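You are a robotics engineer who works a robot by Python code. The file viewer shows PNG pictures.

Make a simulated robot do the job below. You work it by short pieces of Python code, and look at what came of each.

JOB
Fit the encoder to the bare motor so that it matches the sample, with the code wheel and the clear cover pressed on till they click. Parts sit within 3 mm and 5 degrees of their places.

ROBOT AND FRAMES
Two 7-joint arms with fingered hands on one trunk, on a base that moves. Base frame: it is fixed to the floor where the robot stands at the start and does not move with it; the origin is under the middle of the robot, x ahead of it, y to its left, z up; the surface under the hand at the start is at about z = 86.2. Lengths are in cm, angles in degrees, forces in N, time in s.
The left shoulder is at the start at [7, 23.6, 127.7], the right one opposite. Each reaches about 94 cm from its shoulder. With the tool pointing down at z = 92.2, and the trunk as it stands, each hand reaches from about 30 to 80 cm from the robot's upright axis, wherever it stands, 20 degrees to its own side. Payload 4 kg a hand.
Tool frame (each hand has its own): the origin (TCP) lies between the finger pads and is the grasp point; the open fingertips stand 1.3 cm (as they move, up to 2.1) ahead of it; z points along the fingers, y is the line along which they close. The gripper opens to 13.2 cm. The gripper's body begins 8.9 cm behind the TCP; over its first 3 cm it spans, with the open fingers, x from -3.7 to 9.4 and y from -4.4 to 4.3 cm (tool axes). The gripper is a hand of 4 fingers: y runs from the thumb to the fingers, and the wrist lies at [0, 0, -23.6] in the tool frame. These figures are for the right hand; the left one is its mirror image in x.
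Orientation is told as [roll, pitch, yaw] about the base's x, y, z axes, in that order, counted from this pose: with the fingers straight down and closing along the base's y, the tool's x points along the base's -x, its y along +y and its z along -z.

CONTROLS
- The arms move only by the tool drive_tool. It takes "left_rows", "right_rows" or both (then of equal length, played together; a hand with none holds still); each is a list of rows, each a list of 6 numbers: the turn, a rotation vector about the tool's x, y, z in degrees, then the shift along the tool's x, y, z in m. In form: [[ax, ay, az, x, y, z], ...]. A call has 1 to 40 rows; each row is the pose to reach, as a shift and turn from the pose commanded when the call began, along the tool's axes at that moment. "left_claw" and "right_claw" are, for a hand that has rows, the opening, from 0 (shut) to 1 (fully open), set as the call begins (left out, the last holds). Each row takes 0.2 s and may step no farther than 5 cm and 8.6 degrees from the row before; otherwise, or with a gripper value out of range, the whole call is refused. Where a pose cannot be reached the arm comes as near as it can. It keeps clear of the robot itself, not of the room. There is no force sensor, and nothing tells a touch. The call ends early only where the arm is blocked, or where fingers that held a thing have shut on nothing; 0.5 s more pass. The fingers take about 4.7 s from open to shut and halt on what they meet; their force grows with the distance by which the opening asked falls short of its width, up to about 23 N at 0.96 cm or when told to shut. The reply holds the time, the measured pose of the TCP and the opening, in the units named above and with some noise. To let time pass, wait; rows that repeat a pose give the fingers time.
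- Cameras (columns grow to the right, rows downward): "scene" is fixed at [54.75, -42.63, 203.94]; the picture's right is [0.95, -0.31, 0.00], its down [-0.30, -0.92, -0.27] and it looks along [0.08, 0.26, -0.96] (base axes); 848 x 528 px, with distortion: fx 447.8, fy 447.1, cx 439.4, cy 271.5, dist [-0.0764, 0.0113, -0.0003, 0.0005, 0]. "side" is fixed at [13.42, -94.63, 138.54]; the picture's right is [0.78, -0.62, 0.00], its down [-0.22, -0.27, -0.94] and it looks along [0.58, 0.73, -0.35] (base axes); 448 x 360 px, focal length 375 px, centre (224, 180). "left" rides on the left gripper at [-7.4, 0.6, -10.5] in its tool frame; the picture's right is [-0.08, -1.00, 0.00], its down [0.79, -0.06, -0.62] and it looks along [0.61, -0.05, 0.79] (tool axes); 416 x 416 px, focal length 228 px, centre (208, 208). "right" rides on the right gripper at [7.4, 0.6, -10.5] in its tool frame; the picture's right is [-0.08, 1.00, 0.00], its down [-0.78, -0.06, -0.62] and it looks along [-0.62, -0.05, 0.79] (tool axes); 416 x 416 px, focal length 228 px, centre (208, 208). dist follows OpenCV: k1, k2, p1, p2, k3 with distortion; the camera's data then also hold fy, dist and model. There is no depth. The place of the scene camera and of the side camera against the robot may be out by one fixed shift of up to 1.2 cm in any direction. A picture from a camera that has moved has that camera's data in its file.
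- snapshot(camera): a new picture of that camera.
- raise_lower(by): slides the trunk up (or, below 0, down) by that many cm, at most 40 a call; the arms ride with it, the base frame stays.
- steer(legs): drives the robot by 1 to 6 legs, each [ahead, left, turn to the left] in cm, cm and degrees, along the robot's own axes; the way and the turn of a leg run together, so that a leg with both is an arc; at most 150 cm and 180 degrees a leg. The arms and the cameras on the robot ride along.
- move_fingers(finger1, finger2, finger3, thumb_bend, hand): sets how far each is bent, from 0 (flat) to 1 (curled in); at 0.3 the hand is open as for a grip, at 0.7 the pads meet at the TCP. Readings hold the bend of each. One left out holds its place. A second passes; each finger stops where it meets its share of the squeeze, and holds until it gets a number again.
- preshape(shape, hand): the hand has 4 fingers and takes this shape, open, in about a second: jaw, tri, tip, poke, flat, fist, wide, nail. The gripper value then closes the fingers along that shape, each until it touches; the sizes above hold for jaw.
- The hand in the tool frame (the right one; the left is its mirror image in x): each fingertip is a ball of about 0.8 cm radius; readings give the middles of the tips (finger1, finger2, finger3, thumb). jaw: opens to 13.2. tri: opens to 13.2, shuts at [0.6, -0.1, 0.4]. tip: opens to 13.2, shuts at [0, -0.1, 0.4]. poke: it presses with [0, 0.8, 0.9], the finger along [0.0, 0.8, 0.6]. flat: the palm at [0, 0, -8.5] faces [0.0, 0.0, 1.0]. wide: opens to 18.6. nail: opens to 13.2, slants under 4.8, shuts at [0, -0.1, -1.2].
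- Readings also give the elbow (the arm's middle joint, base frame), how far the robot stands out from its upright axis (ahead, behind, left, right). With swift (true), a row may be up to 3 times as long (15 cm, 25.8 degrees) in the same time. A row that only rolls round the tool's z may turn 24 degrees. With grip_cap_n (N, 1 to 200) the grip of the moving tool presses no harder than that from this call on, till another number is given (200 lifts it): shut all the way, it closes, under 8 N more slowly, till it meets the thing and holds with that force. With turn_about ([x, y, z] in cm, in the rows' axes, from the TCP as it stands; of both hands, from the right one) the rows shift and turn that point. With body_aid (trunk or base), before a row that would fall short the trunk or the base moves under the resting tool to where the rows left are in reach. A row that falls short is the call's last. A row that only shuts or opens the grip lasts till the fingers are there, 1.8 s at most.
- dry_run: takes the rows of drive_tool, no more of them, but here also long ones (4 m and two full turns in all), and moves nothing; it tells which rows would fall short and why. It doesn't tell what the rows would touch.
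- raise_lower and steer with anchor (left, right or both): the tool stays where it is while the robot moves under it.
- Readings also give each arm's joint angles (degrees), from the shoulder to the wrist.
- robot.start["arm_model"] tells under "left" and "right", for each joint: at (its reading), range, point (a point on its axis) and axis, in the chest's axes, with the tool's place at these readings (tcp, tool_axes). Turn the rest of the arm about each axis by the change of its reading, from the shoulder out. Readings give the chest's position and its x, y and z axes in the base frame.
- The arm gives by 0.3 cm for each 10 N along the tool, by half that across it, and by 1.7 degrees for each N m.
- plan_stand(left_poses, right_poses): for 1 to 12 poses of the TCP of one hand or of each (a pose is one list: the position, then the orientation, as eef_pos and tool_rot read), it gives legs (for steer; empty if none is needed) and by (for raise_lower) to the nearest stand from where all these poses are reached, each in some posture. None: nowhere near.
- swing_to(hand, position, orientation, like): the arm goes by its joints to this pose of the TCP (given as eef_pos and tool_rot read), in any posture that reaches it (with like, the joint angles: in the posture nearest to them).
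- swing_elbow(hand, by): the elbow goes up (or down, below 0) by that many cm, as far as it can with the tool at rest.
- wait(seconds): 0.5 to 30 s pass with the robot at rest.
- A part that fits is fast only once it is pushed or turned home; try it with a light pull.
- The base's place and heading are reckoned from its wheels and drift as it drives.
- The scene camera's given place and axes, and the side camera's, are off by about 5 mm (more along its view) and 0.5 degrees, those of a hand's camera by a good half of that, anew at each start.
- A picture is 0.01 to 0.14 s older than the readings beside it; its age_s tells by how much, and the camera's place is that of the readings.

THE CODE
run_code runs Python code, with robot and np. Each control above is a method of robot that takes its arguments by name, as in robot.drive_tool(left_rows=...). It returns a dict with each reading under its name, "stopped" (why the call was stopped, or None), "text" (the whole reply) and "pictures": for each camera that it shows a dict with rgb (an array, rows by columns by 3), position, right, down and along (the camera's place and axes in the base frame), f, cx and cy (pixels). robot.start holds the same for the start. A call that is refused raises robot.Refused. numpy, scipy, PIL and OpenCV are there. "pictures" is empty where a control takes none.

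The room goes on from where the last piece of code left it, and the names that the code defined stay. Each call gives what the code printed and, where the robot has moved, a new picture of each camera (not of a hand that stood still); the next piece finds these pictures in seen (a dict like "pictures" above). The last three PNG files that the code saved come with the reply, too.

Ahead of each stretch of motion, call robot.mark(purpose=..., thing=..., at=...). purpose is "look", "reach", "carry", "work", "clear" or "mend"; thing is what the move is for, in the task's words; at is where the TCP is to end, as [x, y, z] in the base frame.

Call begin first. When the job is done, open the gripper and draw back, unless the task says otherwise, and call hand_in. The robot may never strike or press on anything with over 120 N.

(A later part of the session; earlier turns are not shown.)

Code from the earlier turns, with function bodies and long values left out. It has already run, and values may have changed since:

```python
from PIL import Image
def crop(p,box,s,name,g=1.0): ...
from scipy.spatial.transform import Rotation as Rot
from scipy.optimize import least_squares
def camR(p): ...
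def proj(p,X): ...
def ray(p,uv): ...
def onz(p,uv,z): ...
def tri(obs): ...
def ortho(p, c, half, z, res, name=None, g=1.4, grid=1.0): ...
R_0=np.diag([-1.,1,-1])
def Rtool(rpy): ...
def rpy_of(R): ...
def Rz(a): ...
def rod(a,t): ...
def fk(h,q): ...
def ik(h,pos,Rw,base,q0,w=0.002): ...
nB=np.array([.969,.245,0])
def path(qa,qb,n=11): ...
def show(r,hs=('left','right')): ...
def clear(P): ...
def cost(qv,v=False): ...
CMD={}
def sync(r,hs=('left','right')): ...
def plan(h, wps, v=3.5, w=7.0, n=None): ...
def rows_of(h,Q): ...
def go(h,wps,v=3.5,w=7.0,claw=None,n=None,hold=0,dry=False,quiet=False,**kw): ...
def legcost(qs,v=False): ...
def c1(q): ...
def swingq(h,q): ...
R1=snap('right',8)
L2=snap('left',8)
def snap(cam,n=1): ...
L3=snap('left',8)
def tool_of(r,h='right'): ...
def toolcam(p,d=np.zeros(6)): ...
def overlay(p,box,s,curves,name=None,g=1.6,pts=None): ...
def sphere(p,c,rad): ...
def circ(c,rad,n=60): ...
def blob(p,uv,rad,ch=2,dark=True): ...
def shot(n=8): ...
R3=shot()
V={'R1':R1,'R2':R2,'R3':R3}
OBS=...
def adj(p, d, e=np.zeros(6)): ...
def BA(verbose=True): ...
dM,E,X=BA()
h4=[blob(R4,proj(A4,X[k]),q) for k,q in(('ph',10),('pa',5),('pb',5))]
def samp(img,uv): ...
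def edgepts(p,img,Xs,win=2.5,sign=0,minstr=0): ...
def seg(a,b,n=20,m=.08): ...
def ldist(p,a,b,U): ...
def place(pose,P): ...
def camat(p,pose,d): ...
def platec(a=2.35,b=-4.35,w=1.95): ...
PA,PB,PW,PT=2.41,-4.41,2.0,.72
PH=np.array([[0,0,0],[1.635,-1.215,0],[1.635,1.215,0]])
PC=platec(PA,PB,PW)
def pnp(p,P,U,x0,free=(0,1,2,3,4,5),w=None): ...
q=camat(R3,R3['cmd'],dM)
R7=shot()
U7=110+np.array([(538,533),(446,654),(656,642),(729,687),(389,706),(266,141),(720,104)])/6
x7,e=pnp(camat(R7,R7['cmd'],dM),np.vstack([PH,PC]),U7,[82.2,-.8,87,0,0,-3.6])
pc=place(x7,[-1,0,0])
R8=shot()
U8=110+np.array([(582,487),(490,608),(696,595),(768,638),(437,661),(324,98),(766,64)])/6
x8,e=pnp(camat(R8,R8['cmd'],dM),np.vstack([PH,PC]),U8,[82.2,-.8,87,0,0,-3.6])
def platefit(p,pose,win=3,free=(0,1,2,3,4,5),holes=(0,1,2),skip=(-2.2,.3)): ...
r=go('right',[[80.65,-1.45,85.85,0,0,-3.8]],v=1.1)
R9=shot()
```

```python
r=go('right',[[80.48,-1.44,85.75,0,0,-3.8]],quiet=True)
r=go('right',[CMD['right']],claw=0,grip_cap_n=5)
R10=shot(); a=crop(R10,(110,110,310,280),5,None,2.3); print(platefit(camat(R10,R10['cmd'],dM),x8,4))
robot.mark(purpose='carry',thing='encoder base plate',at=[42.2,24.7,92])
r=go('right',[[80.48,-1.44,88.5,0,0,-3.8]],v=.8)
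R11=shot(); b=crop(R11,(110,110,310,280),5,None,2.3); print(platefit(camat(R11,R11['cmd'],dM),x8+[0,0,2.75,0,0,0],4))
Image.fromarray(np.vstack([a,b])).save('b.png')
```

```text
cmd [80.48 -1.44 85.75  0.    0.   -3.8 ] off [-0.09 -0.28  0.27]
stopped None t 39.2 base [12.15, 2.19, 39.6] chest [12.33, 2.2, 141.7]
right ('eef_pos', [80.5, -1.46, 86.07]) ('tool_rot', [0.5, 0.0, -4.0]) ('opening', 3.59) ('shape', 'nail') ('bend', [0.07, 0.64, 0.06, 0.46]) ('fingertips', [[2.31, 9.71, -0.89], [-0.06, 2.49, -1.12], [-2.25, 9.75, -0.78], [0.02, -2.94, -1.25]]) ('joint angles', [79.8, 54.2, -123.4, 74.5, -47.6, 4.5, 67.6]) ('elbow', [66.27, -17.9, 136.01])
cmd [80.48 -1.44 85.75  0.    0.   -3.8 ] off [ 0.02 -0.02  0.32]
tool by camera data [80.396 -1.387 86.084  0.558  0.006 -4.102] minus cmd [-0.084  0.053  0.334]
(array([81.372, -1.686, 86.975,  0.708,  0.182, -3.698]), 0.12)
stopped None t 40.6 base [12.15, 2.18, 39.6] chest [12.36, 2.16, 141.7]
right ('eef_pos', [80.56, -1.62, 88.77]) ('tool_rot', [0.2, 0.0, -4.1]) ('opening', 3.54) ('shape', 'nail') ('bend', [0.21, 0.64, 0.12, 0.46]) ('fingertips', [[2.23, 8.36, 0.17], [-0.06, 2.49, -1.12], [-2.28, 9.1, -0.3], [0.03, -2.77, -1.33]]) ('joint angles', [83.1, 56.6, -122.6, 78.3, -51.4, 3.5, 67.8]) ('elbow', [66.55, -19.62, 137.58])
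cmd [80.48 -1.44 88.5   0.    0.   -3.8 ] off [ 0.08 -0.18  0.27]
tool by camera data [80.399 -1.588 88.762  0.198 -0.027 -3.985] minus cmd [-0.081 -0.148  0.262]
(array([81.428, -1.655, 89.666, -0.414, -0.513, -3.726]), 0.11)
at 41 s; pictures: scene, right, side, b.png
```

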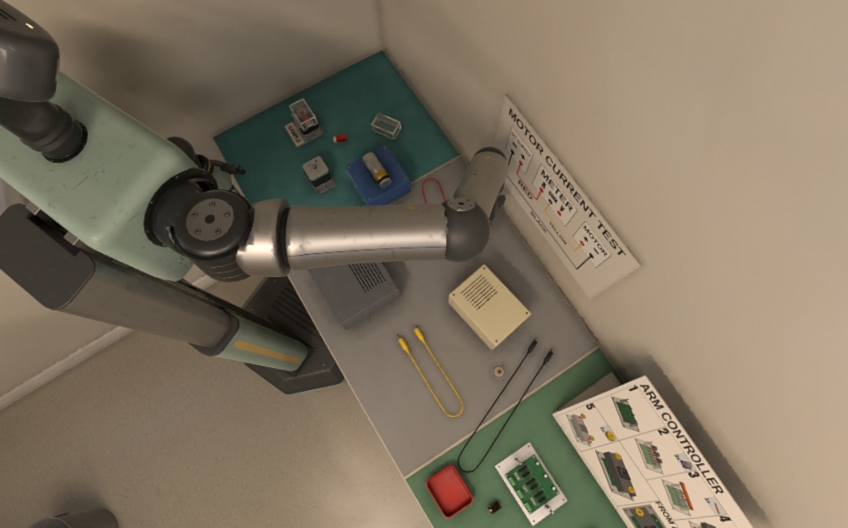

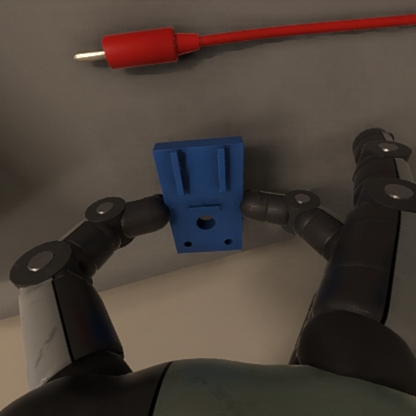

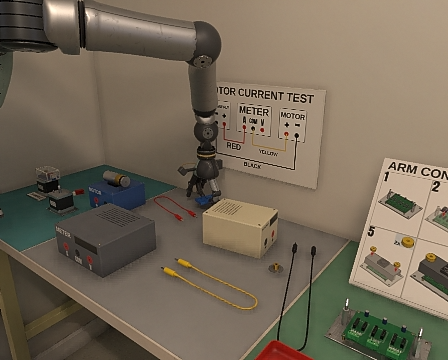

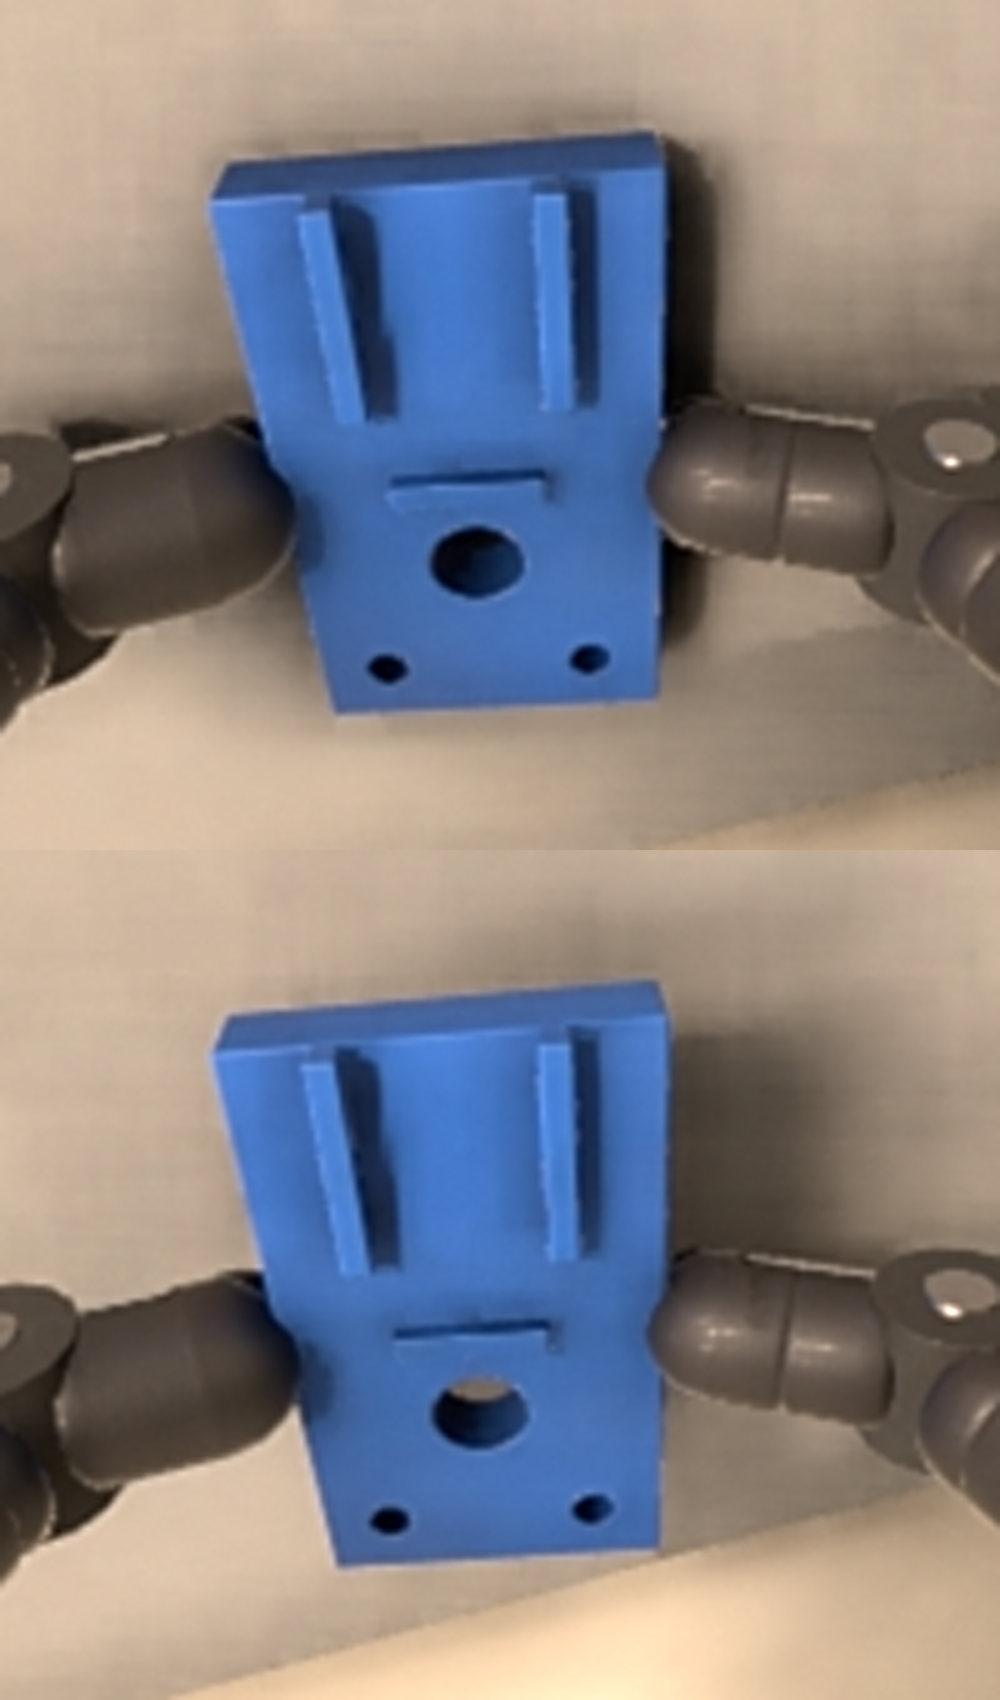

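```python
def rel(p,x):
    R=Rtool(p['cmd'][3:]); return R.T@(x[:3]-p['cmd'][:3]),R.T@Rot.from_euler('xyz',x[3:],degrees=True).as_matrix()
def carried(cmd,rl):
    R=Rtool(cmd[3:]); return np.r_[cmd[:3]+R@rl[0],Rot.from_matrix(R@rl[1]).as_euler('xyz',degrees=True)]
x11,_=platefit(camat(R11,R11['cmd'],dM),x8+[0,0,2.75,0,0,0],4); RL=rel(R11,x11); print(RL[0])
r=go('right',[[76,0,97,0,0,8],[60,9,103,0,0,60],[51,19,102,0,0,95],[47.8,24.3,99.5,0,0,104.5]],v=3,w=6.5)
R12=shot(); print(platefit(camat(R12,R12['cmd'],dM),carried(R12['cmd'],RL),4),carried(R12['cmd'],RL))
crop(R12,(130,60,340,270),5.5,'b.png',1.8); show(r,('left',))
```

```text
[-0.961 -0.152 -1.166]
stopped None t 45.3 base [12.15, 2.18, 39.6] chest [12.28, 2.26, 141.76]
right ('eef_pos', [47.69, 24.3, 99.87]) ('tool_rot', [-0.3, -0.4, 104.3]) ('opening', 3.54) ('shape', 'nail') ('bend', [0.21, 0.64, 0.12, 0.46]) ('fingertips', [[2.23, 8.36, 0.17], [-0.06, 2.49, -1.12], [-2.28, 9.1, -0.3], [0.03, -2.77, -1.33]]) ('joint angles', [95.0, 17.3, -116.3, 112.5, -65.0, -5.1, 28.4]) ('elbow', [63.68, 4.17, 143.2])
cmd [ 47.8  24.3  99.5   0.    0.  104.5] off [-0.11  0.    0.37]
tool by camera data [ 47.633  24.249  99.907  -0.172  -0.274 104.338] minus cmd [-0.167 -0.051  0.407]
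(array([ 47.703,  25.282, 100.718,  -0.563,   0.175, 104.572]), 0.11) [ 47.707  25.268 100.666  -0.414  -0.513 104.574]
stopped None t 45.3 base [12.15, 2.18, 39.6] chest [12.28, 2.26, 141.76]
left ('eef_pos', [21.9, 23.72, 92.75]) ('tool_rot', [2.6, 15.8, 178.6]) ('opening', 13.2) ('shape', 'jaw') ('bend', [0.3, 0.3, 0.3, 0.3]) ('fingertips', [[-2.29, 7.39, 0.53], [0.09, 7.38, 0.5], [2.25, 7.43, 0.52], [-0.03, -7.6, 0.38]]) ('joint angles', [-46.9, 12.0, -20.8, 141.3, -1.6, -79.5, -108.0]) ('elbow', [-19.18, 14.72, 116.52])
at 45 s; pictures: scene, right, side, b.png
```

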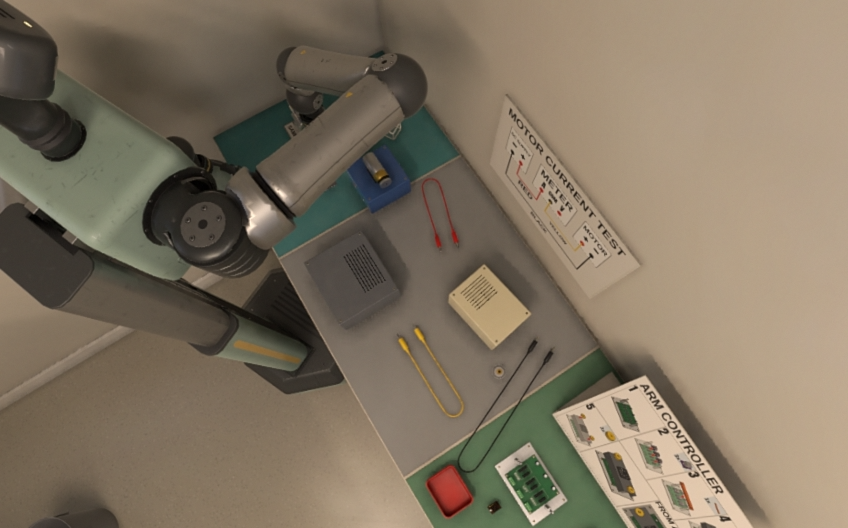

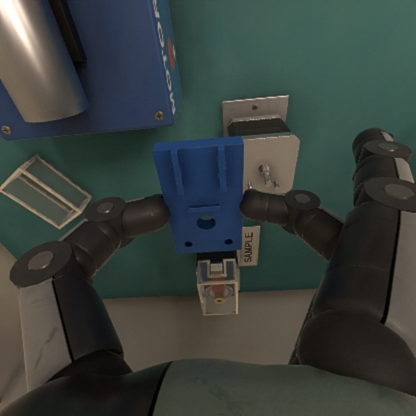

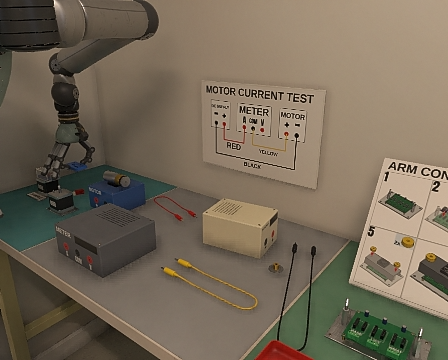

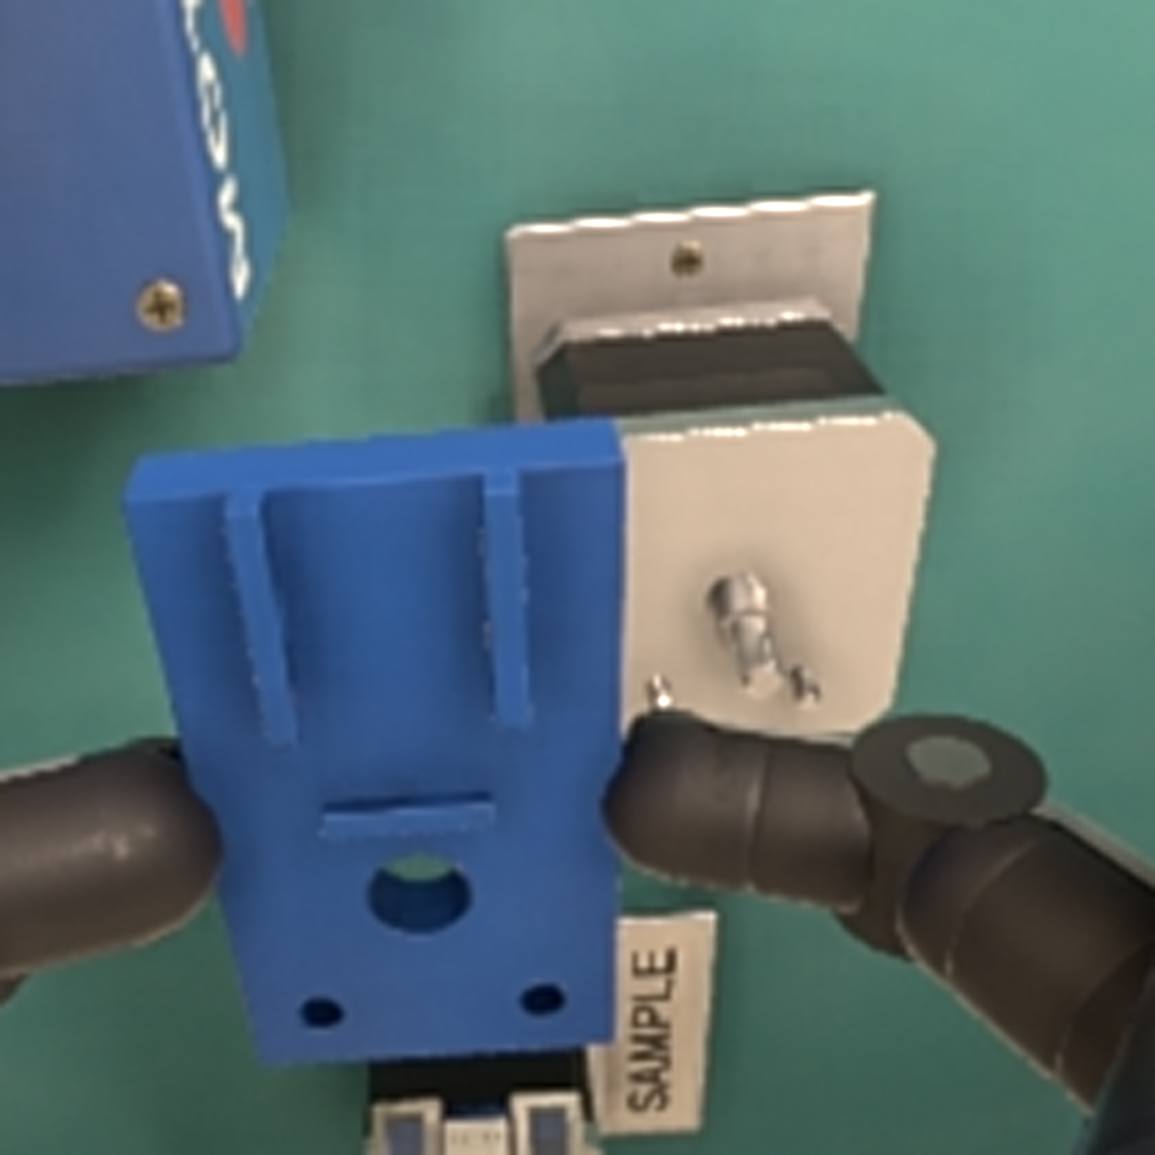

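```python
crop(R12,(218,90,306,200),11,'a.png',1.7)
L4=snap('left',8); Image.fromarray(crop(L4,(150,265,280,375),9,None,1.3)[::-1,::-1]).save('c.png')
crop(R12,(185,245,255,325),14,'b.png',2)
V['R12']=R12
def bl(p,u,rad,dark=False,ch=0): return blob(p,u,rad,ch,dark)
OBS+=[('R1','sc1',bl(R1,np.array([692,181])/2.8,4.5),.3),('R12','sc1',bl(R12,(130+161/5.5,60+305/5.5),6.5),.3),
('R1','sc2',bl(R1,np.array([604,400])/2.8,3.8),.3),('R12','sc2',bl(R12,(6.8,129.5),6.3),.4),
('R1','ms',bl(R1,(255+262/11,20/11),2.6,True,2),.5),('R12','ms',bl(R12,(130+686/5.5,60+258/5.5),4.5,True,2),.3),
('R1','mb1',np.array([255+87/11,292/11]),.5),('R12','mb1',np.array([130+505/5.5,60+234/5.5]),.5)]
OBS+=[('R4',k,u,.2) for k,u in zip(('ph','pa','pb'),h4)]
d2,E,X=BA()
print(L4['position'],L3['position'])
```

```text
cost 8.22920107867045 mount [ 0.018  0.052  0.073  0.414 -0.105 -0.053] +- [0.067 0.051 0.082 0.152 0.126 0.127]
mb1 [46.59  21.988 88.5  ] [0.139 0.247 1.123]
ms [43.097 22.367 86.509] [0.232 0.214 0.978]
pa [83.578 -2.016 87.317] [0.16  0.065 0.212]
pb [83.741  0.337 87.293] [0.141 0.06  0.19 ]
ph [82.075 -0.756 87.271] [0.143 0.058 0.214]
sc1 [51.177 22.09  94.427] [0.057 0.114 0.349]
sc2 [61.914 25.052 94.174] [0.113 0.101 0.216]
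tip1 [68.518 -6.214 86.952] [0.081 0.109 0.287]
tip2 [73.334 -6.489 86.843] [0.079 0.107 0.247]
R1 [ 0.04  -0.015 -0.015 -0.011 -0.033 -0.023]
R12 [-0.052  0.013  0.007  0.006  0.027  0.012]
R2 [ 0.062  0.027  0.014  0.013 -0.036  0.017]
R3 [ 0.006  0.02   0.028  0.003 -0.008  0.006]
R4 [-0.056 -0.044 -0.034 -0.007  0.022 -0.016]
[]
[ 11.92  23.77 100.77] [ 11.91  23.8  100.82]
at 45 s; pictures: a.png, c.png, b.png
```

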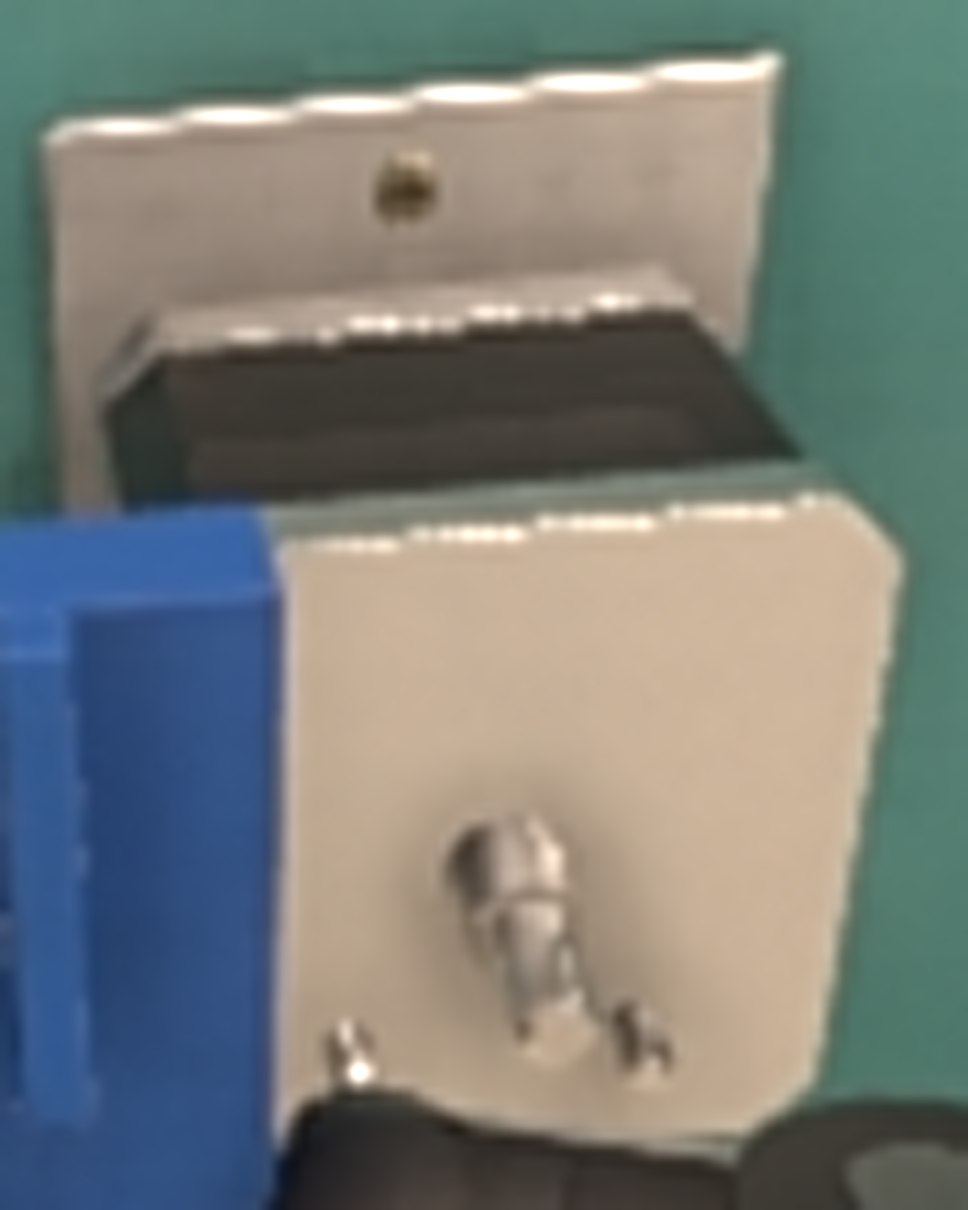

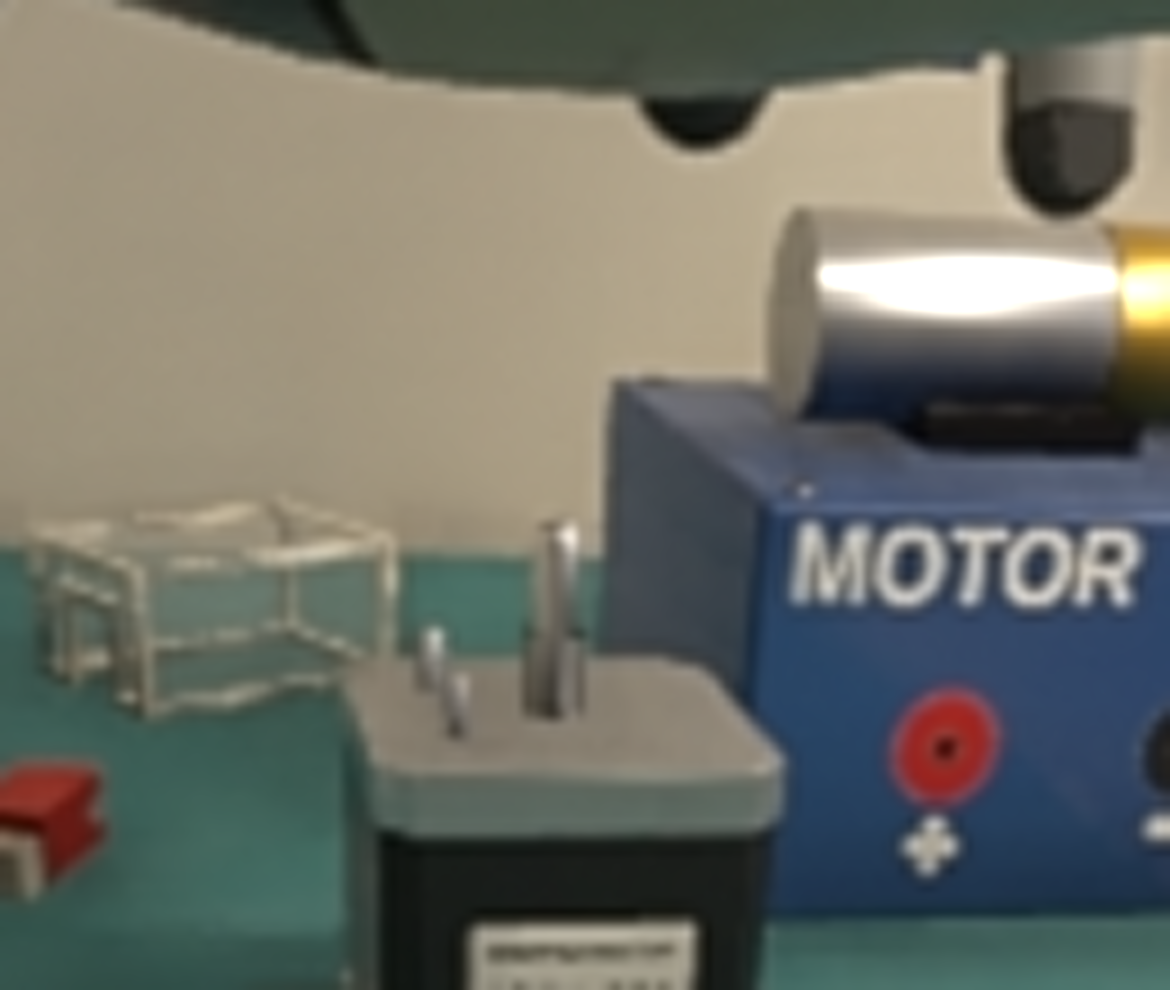

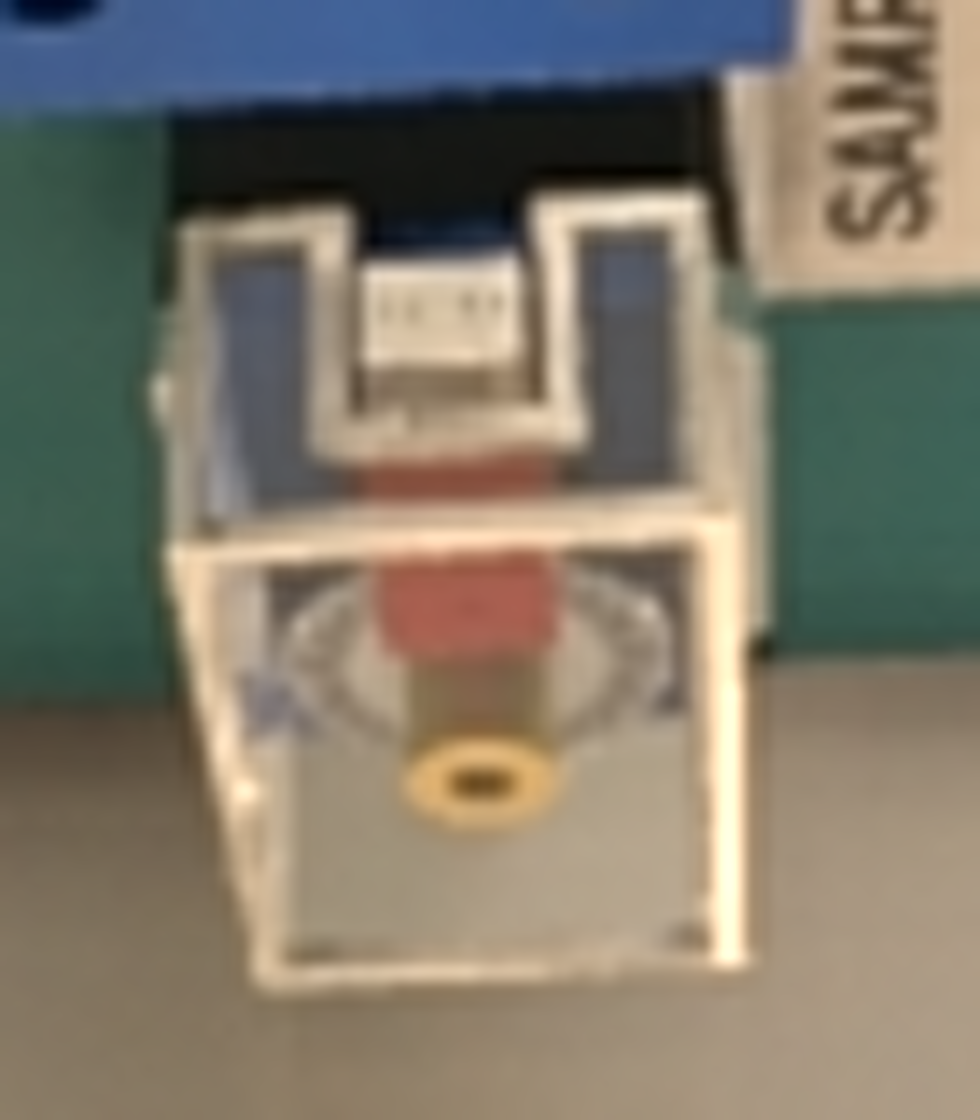

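```python
f12=lambda P:np.array([218,90])+np.array(P,float)/11
f1=lambda P:np.array([255,0])+np.array(P,float)/11
fl2=lambda P:np.array([265,370+60])-np.array(P,float)/11
fl3=lambda P:np.array([290,335])-np.array(P,float)/10
# motor frame: x toward the pins, y toward the bench's front
MV={'R12':(R12,f12,dict(sb=(507,872),st=(558,1035),ab=(346,1042),at=(360,1088),bb=(632,1025),bt=(650,1075)),{'x-':[(320,547),(590,526),(820,501)],'y+':[(900,580),(858,840),(815,1070)],'x+':[(735,1133)]}),
'R1':(R1,f1,dict(sb=(700,128),st=(772,112),ab=(740,322),at=(765,320),bb=(868,58),bt=(900,52)),{'x-':[(462,20),(375,200)],'y-':[(365,345),(690,515)],'x+':[(775,480),(1025,10)]}),
'L2':(L2,fl2,dict(sb=(580,997),st=(590,742),ab=(420,950),at=(421,875),bb=(466,1048),bt=(470,968)),{'y+':[(430,1120),(840,1105)],'y-':[(340,892),(710,888)],'x+':[(295,920),(378,1100)],'x-':[(755,905),(875,1070)]}),
'L3':(L3,fl3,dict(sb=(708,390),st=(713,182),ab=(572,363),at=(572,297),bb=(596,418),bt=(600,350)),{'y+':[(550,468),(920,463)],'y-':[(520,338),(840,333)],'x+':[(475,350),(508,455)],'x-':[(885,345),(958,440)]})}
def mres(x):
    M=np.r_[x[:3],0,0,x[3]]; s,hs,hp,px,py=x[4:9]; dl=x[9:15]; dr=x[15:21]; res=[dl/[.2,.2,.25,.3,.3,.3],(dr-d2)/[.07,.05,.08,.15,.13,.13],[(px-1.635)/.02,(py-1.215)/.02]]
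    P=dict(sb=[0,0,0],st=[0,0,hs],ab=[px,-py,0],at=[px,-py,hp],bb=[px,py,0],bt=[px,py,hp])
    Ln={'x-':[[-s,-s,0],[-s,s,0]],'x+':[[s,-s,0],[s,s,0]],'y-':[[-s,-s,0],[s,-s,0]],'y+':[[-s,s,0],[s,s,0]]}
    for i,(k,(p,f,pts,eds)) in enumerate(MV.items()):
        e=x[21+6*i:27+6*i]; q=adj(p,dl if k[0]=='L' else dr,e); res.append(e/.07)
        for n,u in pts.items(): res.append((proj(q,place(M,P[n]))-f(u))/.5)
        for n,u in eds.items(): res.append(ldist(q,*place(M,Ln[n]),f(u))/.35)
    return np.concatenate(res)
s=least_squares(mres,np.r_[42,25.7,92.5,104.5,2.85,2.4,.8,1.635,1.215,np.zeros(6),d2,np.zeros(24)]); xm=s.x
print(s.cost,xm[:9],'\nsd',np.sqrt(np.diag(np.linalg.inv(s.jac.T@s.jac)))[:9],'\ndl',xm[9:15],'dr',xm[15:21],xm[21:].reshape(-1,6))
M=np.r_[xm[:3],0,0,xm[3]]; dL=xm[9:15]; dR=xm[15:21]; MS,HS,HPIN=xm[4:7]
def motorcurves(M):
    sq=np.array([[MS,MS,0],[MS,-MS,0],[-MS,-MS,0],[-MS,MS,0],[MS,MS,0]])
    return [place(M,c) for c in [sq,circ([0,0,0],.4),circ([0,0,HS],.27)]+[circ([1.635,y,z],.16) for y in(-1.215,1.215) for z in(0,HPIN)]]
A12=adj(R12,dR,xm[21:27]); overlay(A12,(218,90,306,200),11,motorcurves(M),'a.png',1.7)
print('plate',platefit(A12,carried(R12['cmd'],RL)+[-.15,0,.35,0,0,0],4))
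```

```text
25.861937480706644 [ 42.177  25.957  92.183 104.869   2.861   2.494   0.803   1.606   1.201] 
sd [0.083 0.09  0.149 0.26  0.017 0.036 0.028 0.014 0.013] 
dl [ 0.151  0.01   0.112 -0.098 -0.103  0.019] dr [-0.007  0.057  0.065  0.495 -0.051 -0.08 ] [[-0.011 -0.022  0.011 -0.001 -0.001  0.004]
 [ 0.038  0.023 -0.005  0.005 -0.019 -0.02 ]
 [-0.028 -0.055 -0.026 -0.019  0.01  -0.027]
 [ 0.     0.054  0.02   0.014 -0.004  0.036]]
plate (array([ 47.461,  25.29 , 101.063,  -0.794,  -0.415, 104.276]), 0.11)
at 45 s; pictures: a.png
```

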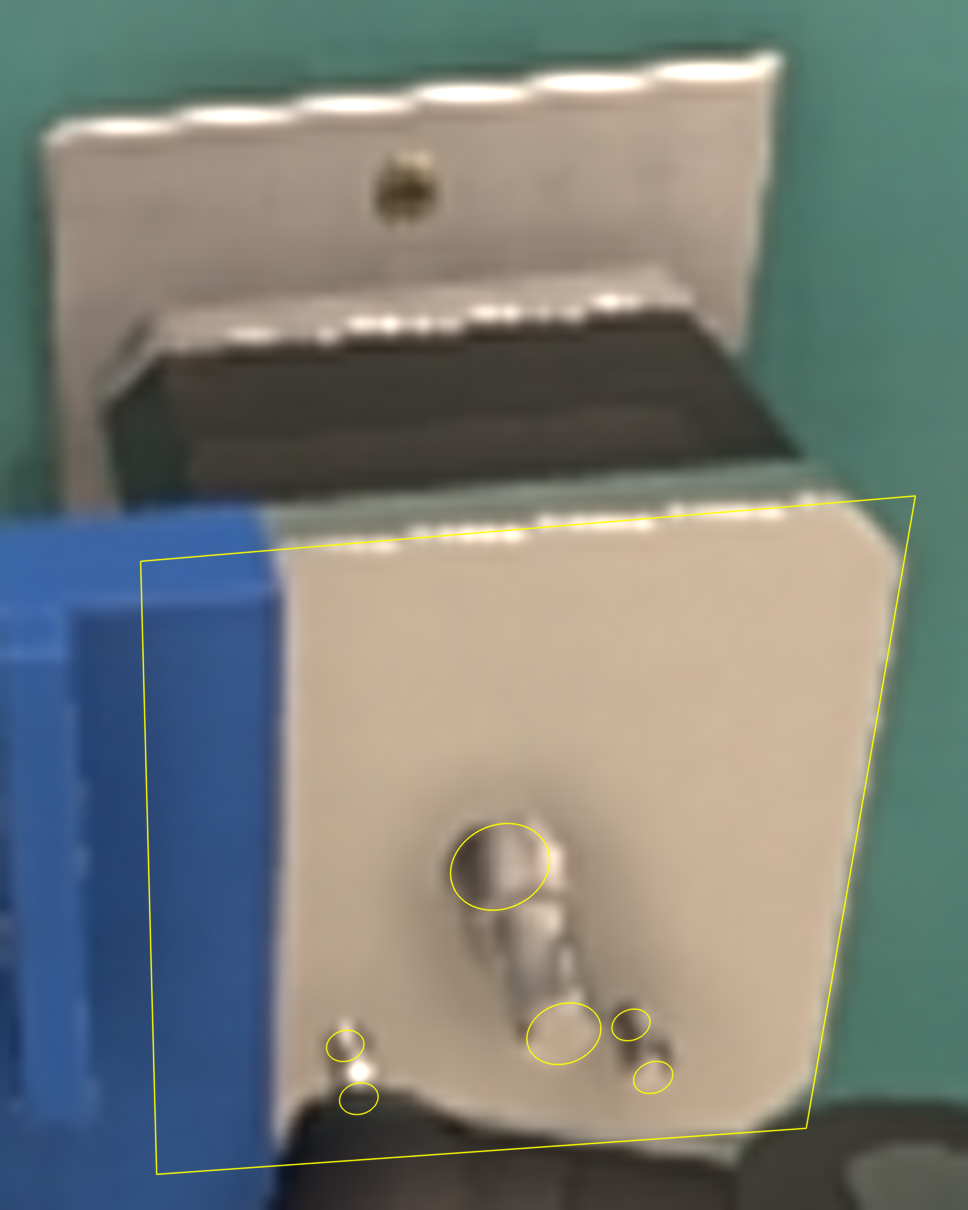

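```python
def aim(part,target,off=(-.1,-.05,.33)):
    c=CMD['right']; D=Rot.from_euler('xyz',target[3:],degrees=True).as_matrix()@Rot.from_euler('xyz',part[3:],degrees=True).as_matrix().T
    t=np.array(target[:3])+D@(c[:3]+off-part[:3])-off; a=rpy_of(D@Rtool(c[3:])); a[2]=c[5]+(a[2]-c[5]+180)%360-180
    return np.r_[t,a]
xp,_=platefit(A12,carried(R12['cmd'],RL)+[-.15,0,.35,0,0,0],4)
t=aim(xp,[M[0],M[1],96.0,-.1,-.1,104.8]); print(t)
robot.mark(purpose='carry',thing='encoder base plate',at=[float(t[0]),float(t[1]),91.4])
r=go('right',[t+[1.2,-.1,1.8,0,0,0],t],v=1.8)
R13=shot(); A13=adj(R13,dR); xp,e=platefit(A13,carried(R13['tool'],RL),4); print(xp,e)
overlay(A13,(130,100,300,270),6.5,motorcurves(M),'a.png',1.7)
def platecurves(x): return [place(x,c) for c in [np.vstack([PC,PC[:1]]),np.vstack([PC,PC[:1]])-[0,0,PT],circ([0,0,0],.51),circ(PH[1],.23),circ(PH[2],.23)]]
def leftview(curves,name='c.png',box=(160,275,260,350),s=11,n=8):
    p=snap('left',n); A=adj(p,dL); a=overlay(A,box,s,curves,None,1.6)[::-1,::-1]; b=crop(p,box,s,None,1.6)[::-1,::-1]
    Image.fromarray(np.vstack([a,b])).save(name); return A
LA=leftview(motorcurves(M)+platecurves(xp))
```

```text
[ 42.513  24.959  94.443   0.695   0.312 105.029]
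stopped None t 47.7 base [12.15, 2.18, 39.6] chest [12.26, 2.29, 141.76]
right ('eef_pos', [42.59, 24.89, 94.53]) ('tool_rot', [0.6, 0.1, 104.8]) ('opening', 3.54) ('shape', 'nail') ('bend', [0.21, 0.64, 0.12, 0.46]) ('fingertips', [[2.23, 8.36, 0.17], [-0.06, 2.49, -1.12], [-2.28, 9.1, -0.3], [0.03, -2.77, -1.33]]) ('joint angles', [87.8, 10.0, -118.0, 108.4, -63.3, -10.2, 31.3]) ('elbow', [61.41, 7.96, 138.8])
cmd [ 42.513  24.959  94.443   0.695   0.312 105.029] off [ 0.077 -0.069  0.087]
tool by camera data [ 42.448  24.826  94.626   0.622   0.138 104.904] minus cmd [-0.065 -0.134  0.183]
[ 42.26   25.858  95.796  -0.489   0.755 104.319] 0.17
at 48 s; pictures: scene, right, side, a.png, c.png
```

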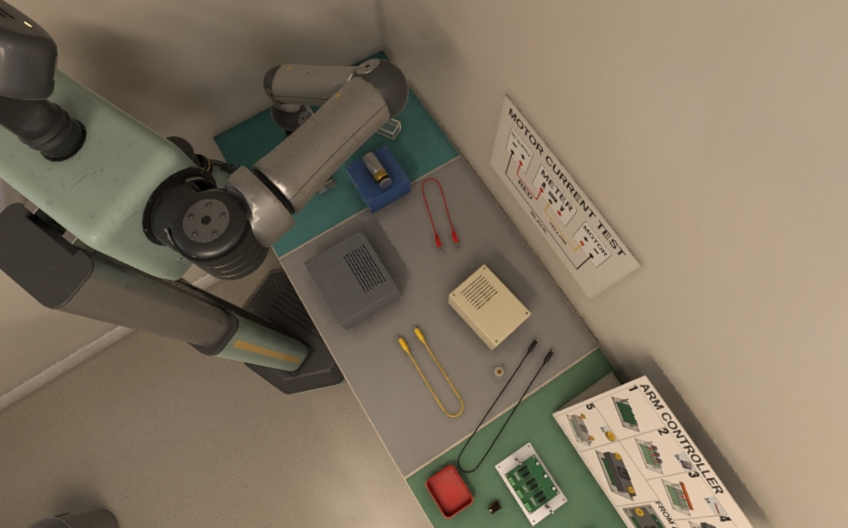

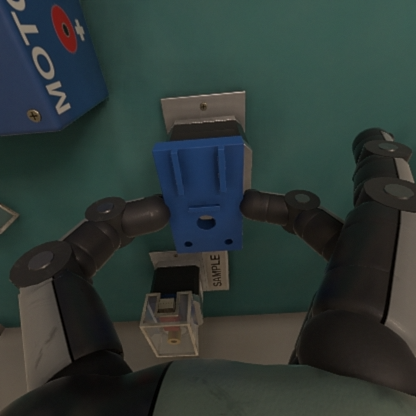

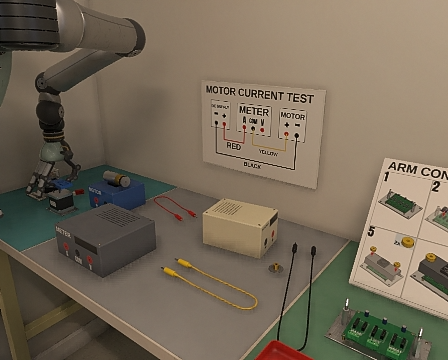

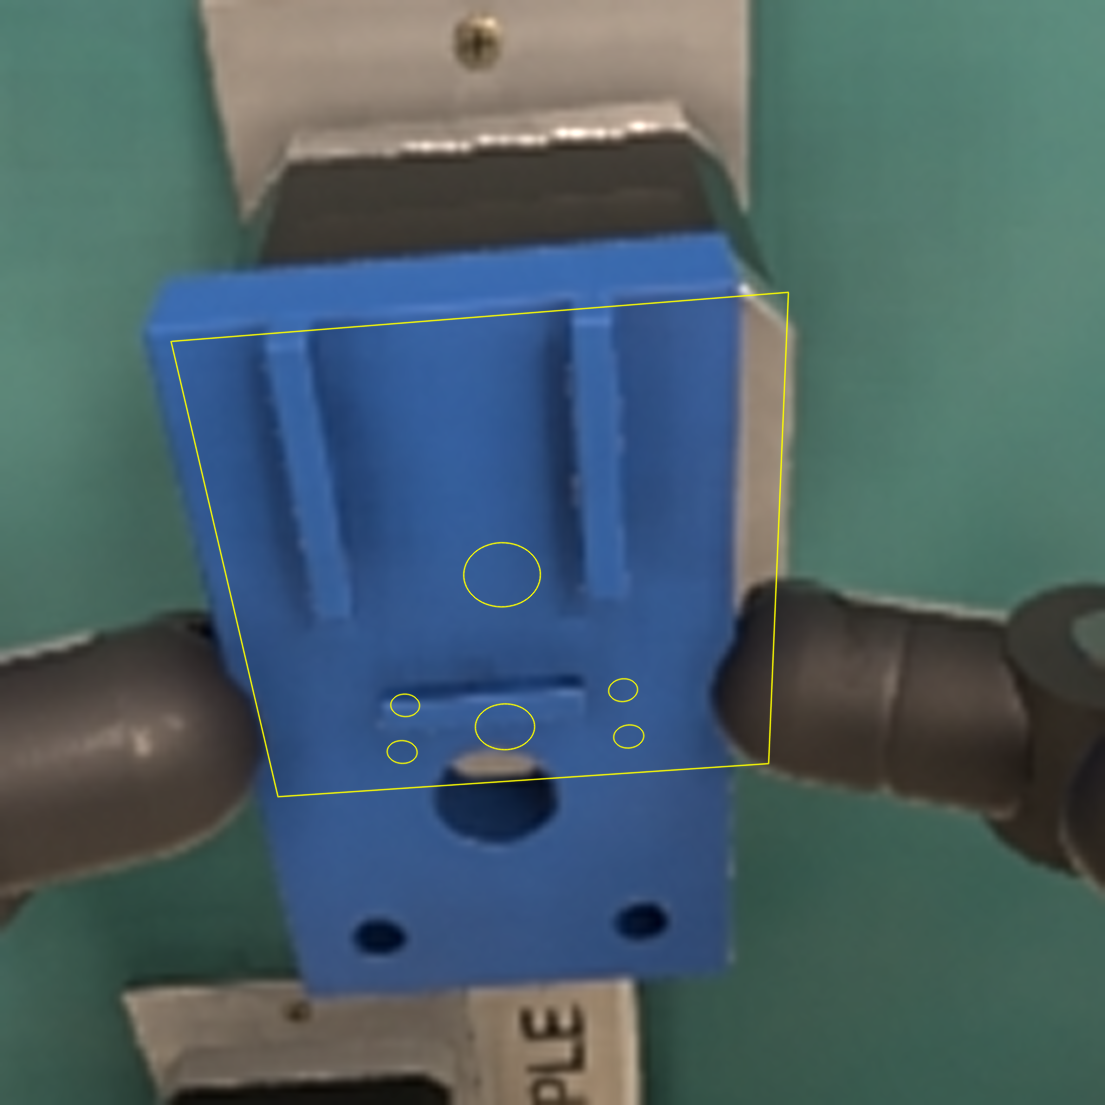

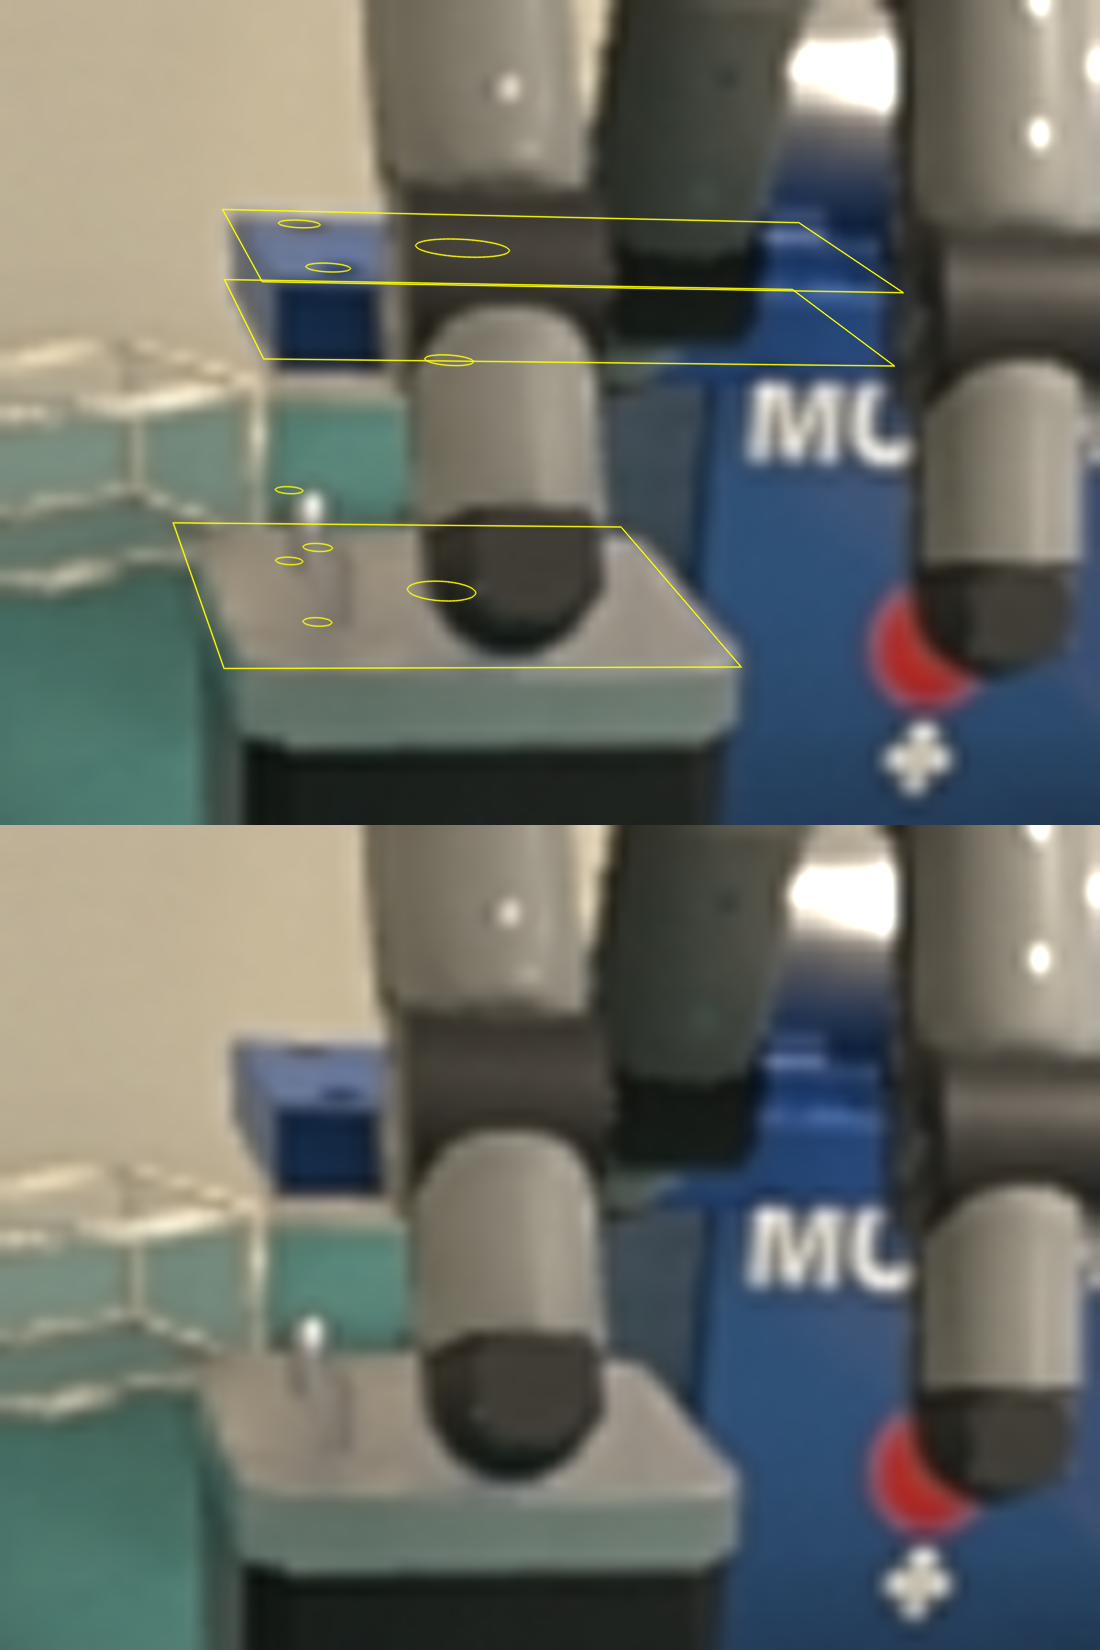

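```python
def inM(X): return (np.array(X)-M[:3])@Rz(M[3])
def fromM(P): return place(M,P)
ZB=86.8-M[2]
def foot(A,top=True,xs=(-4.1,-2.9)):
    G=A['F'][...,0]; out={}
    u=blob(A,proj(A,fromM([-3.72,0,ZB])),3*.13*228/20+1,2,True); out['screw']=inM(onz(A,u,M[2]+ZB))[:2]
    for n,a,b in[('L',[xs[0],-3.05,ZB],[xs[1],-3.05,ZB]),('R',[xs[0],3.05,ZB],[xs[1],3.05,ZB]),('end',[-4.5,-2.9,ZB],[-4.5,2.9,ZB])]+([('topR',[-2.2,MS,0],[0,MS,0])] if top else []):
        U=edgepts(A,G,fromM(seg(a,b,40)),4,sign={'L':1,'R':-1,'end':1,'topR':-1}[n]*(-1 if n!='end' else 1))
        Q=np.array([inM(onz(A,u,M[2]+a[2])) for u in U])
        if len(Q)<5: continue
        out[n]=np.median(Q[:,1]).round(3) if n!='end' else (np.median(Q[:,0]).round(3),np.degrees(-np.polyfit(Q[:,1],Q[:,0],1)[0]).round(2))
    return out
print(foot(A12)); print(foot(A13))
print('plate in motor frame',inM(xp[:3]),xp[3:])
for p,A in((R11,adj(R11,dR)),(R12,adj(R12,dR)),(R13,A13)):
    x,e=platefit(A,carried(p['tool'],RL),3); R=Rtool(p['tool'][3:]); print(R.T@(x[:3]-p['tool'][:3]),Rot.from_matrix(R_0@R.T@Rot.from_euler('xyz',x[3:],degrees=True).as_matrix()).as_euler('xyz',degrees=True),e)
overlay(A13,(140,125,260,265),8,platecurves(xp),'a.png',2.2)
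```

```text
{'screw': array([ 1.042, -3.627]), 'L': np.float64(-2.567), 'R': np.float64(-4.169), 'end': (np.float64(1.219), np.float64(-214.45)), 'topR': np.float64(-1.797)}
{'screw': array([ 0.93 , -3.705]), 'L': np.float64(-2.593), 'R': np.float64(-4.197), 'end': (np.float64(1.205), np.float64(-213.88)), 'topR': np.float64(-1.808)}
plate in motor frame [ 0.084 -0.099  3.613] [ -0.489   0.755 104.319]
[-1.062 -0.112 -1.088] [-0.475 -0.831 -0.063] 0.11
[-1.076 -0.111 -1.138] [-0.598 -0.15  -0.055] 0.11
[-1.044 -0.071 -1.173] [-1.109  0.61  -0.592] 0.17
at 48 s; pictures: a.png
```

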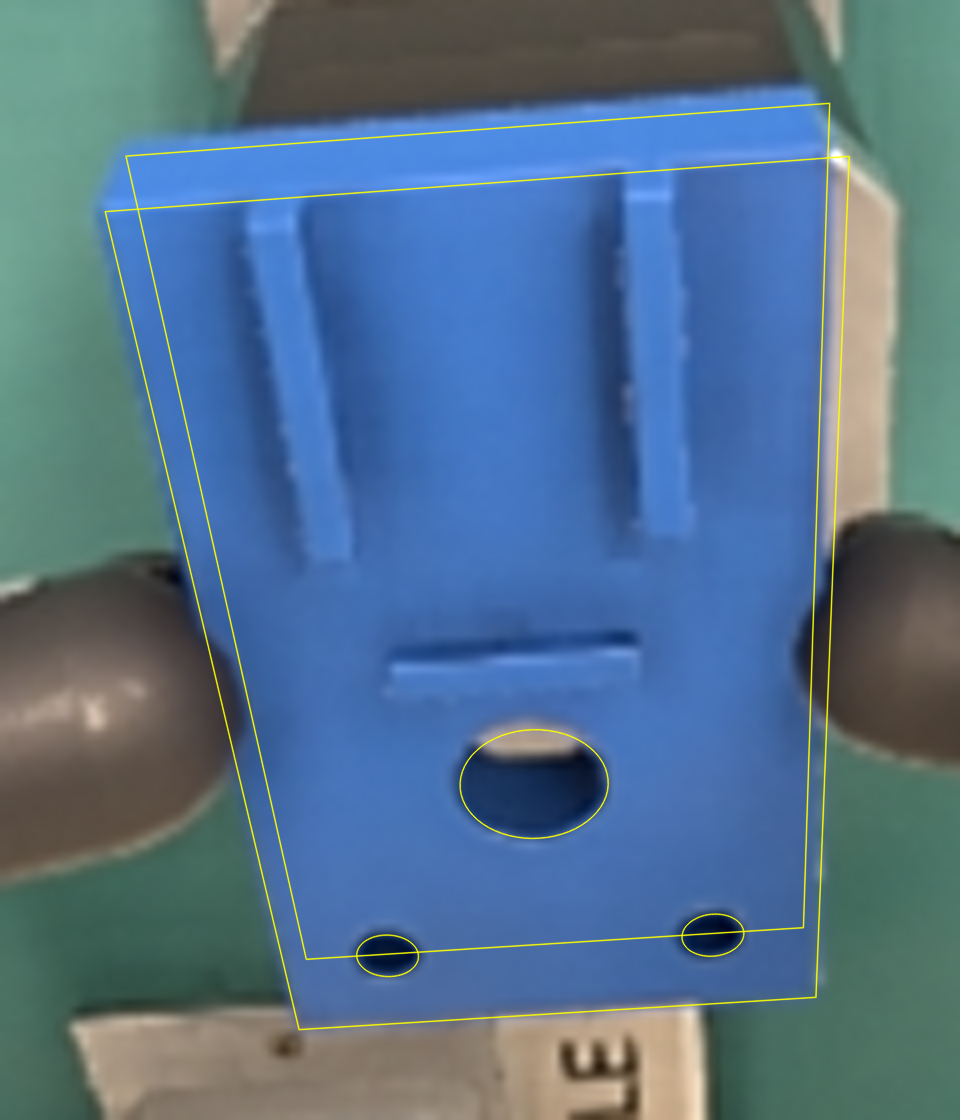

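```python
def inM(X): return (np.array(X)-M[:3])@Rz(M[5])
PT=.78
print(foot(A12)); print(foot(A13))
def relT(p,x):
    R=Rtool(p['tool'][3:]); return R.T@(x[:3]-p['tool'][:3]),R.T@Rot.from_euler('xyz',x[3:],degrees=True).as_matrix()
RL=relT(R12,platefit(adj(R12,dR),carried(R12['tool'],RL),3)[0])
xp=carried(R13['tool'],RL); print('plate in motor frame',inM(xp[:3]),xp[3:])
for A,p in((adj(R12,dR),R12),(A13,R13)):
    print([blob(A,u,6.5)-u for u in proj(A,place(carried(p['tool'],RL),PH[1:]))])
overlay(A13,(140,80,270,265),6.5,platecurves(xp)+[fromM([[-2.5,-3.05,ZB],[-4.5,-3.05,ZB],[-4.5,3.05,ZB],[-2.5,3.05,ZB]])],'a.png',2.)
```

```text
{'screw': array([-3.773, -0.076]), 'L': np.float64(-3.21), 'R': np.float64(3.128), 'end': (np.float64(-4.651), np.float64(0.06)), 'topR': np.float64(2.866)}
{'screw': array([-3.82 ,  0.052]), 'L': np.float64(-3.059), 'R': np.float64(3.244), 'end': (np.float64(-4.681), np.float64(0.12)), 'topR': np.float64(2.948)}
plate in motor frame [-0.084 -0.094  3.578] [  0.024  -0.012 104.848]
[array([ 0.362, -0.494]), array([ 0.057, -0.33 ])]
[array([ 0.28 , -0.447]), array([ 0.16 , -0.357])]
at 48 s; pictures: a.png
```

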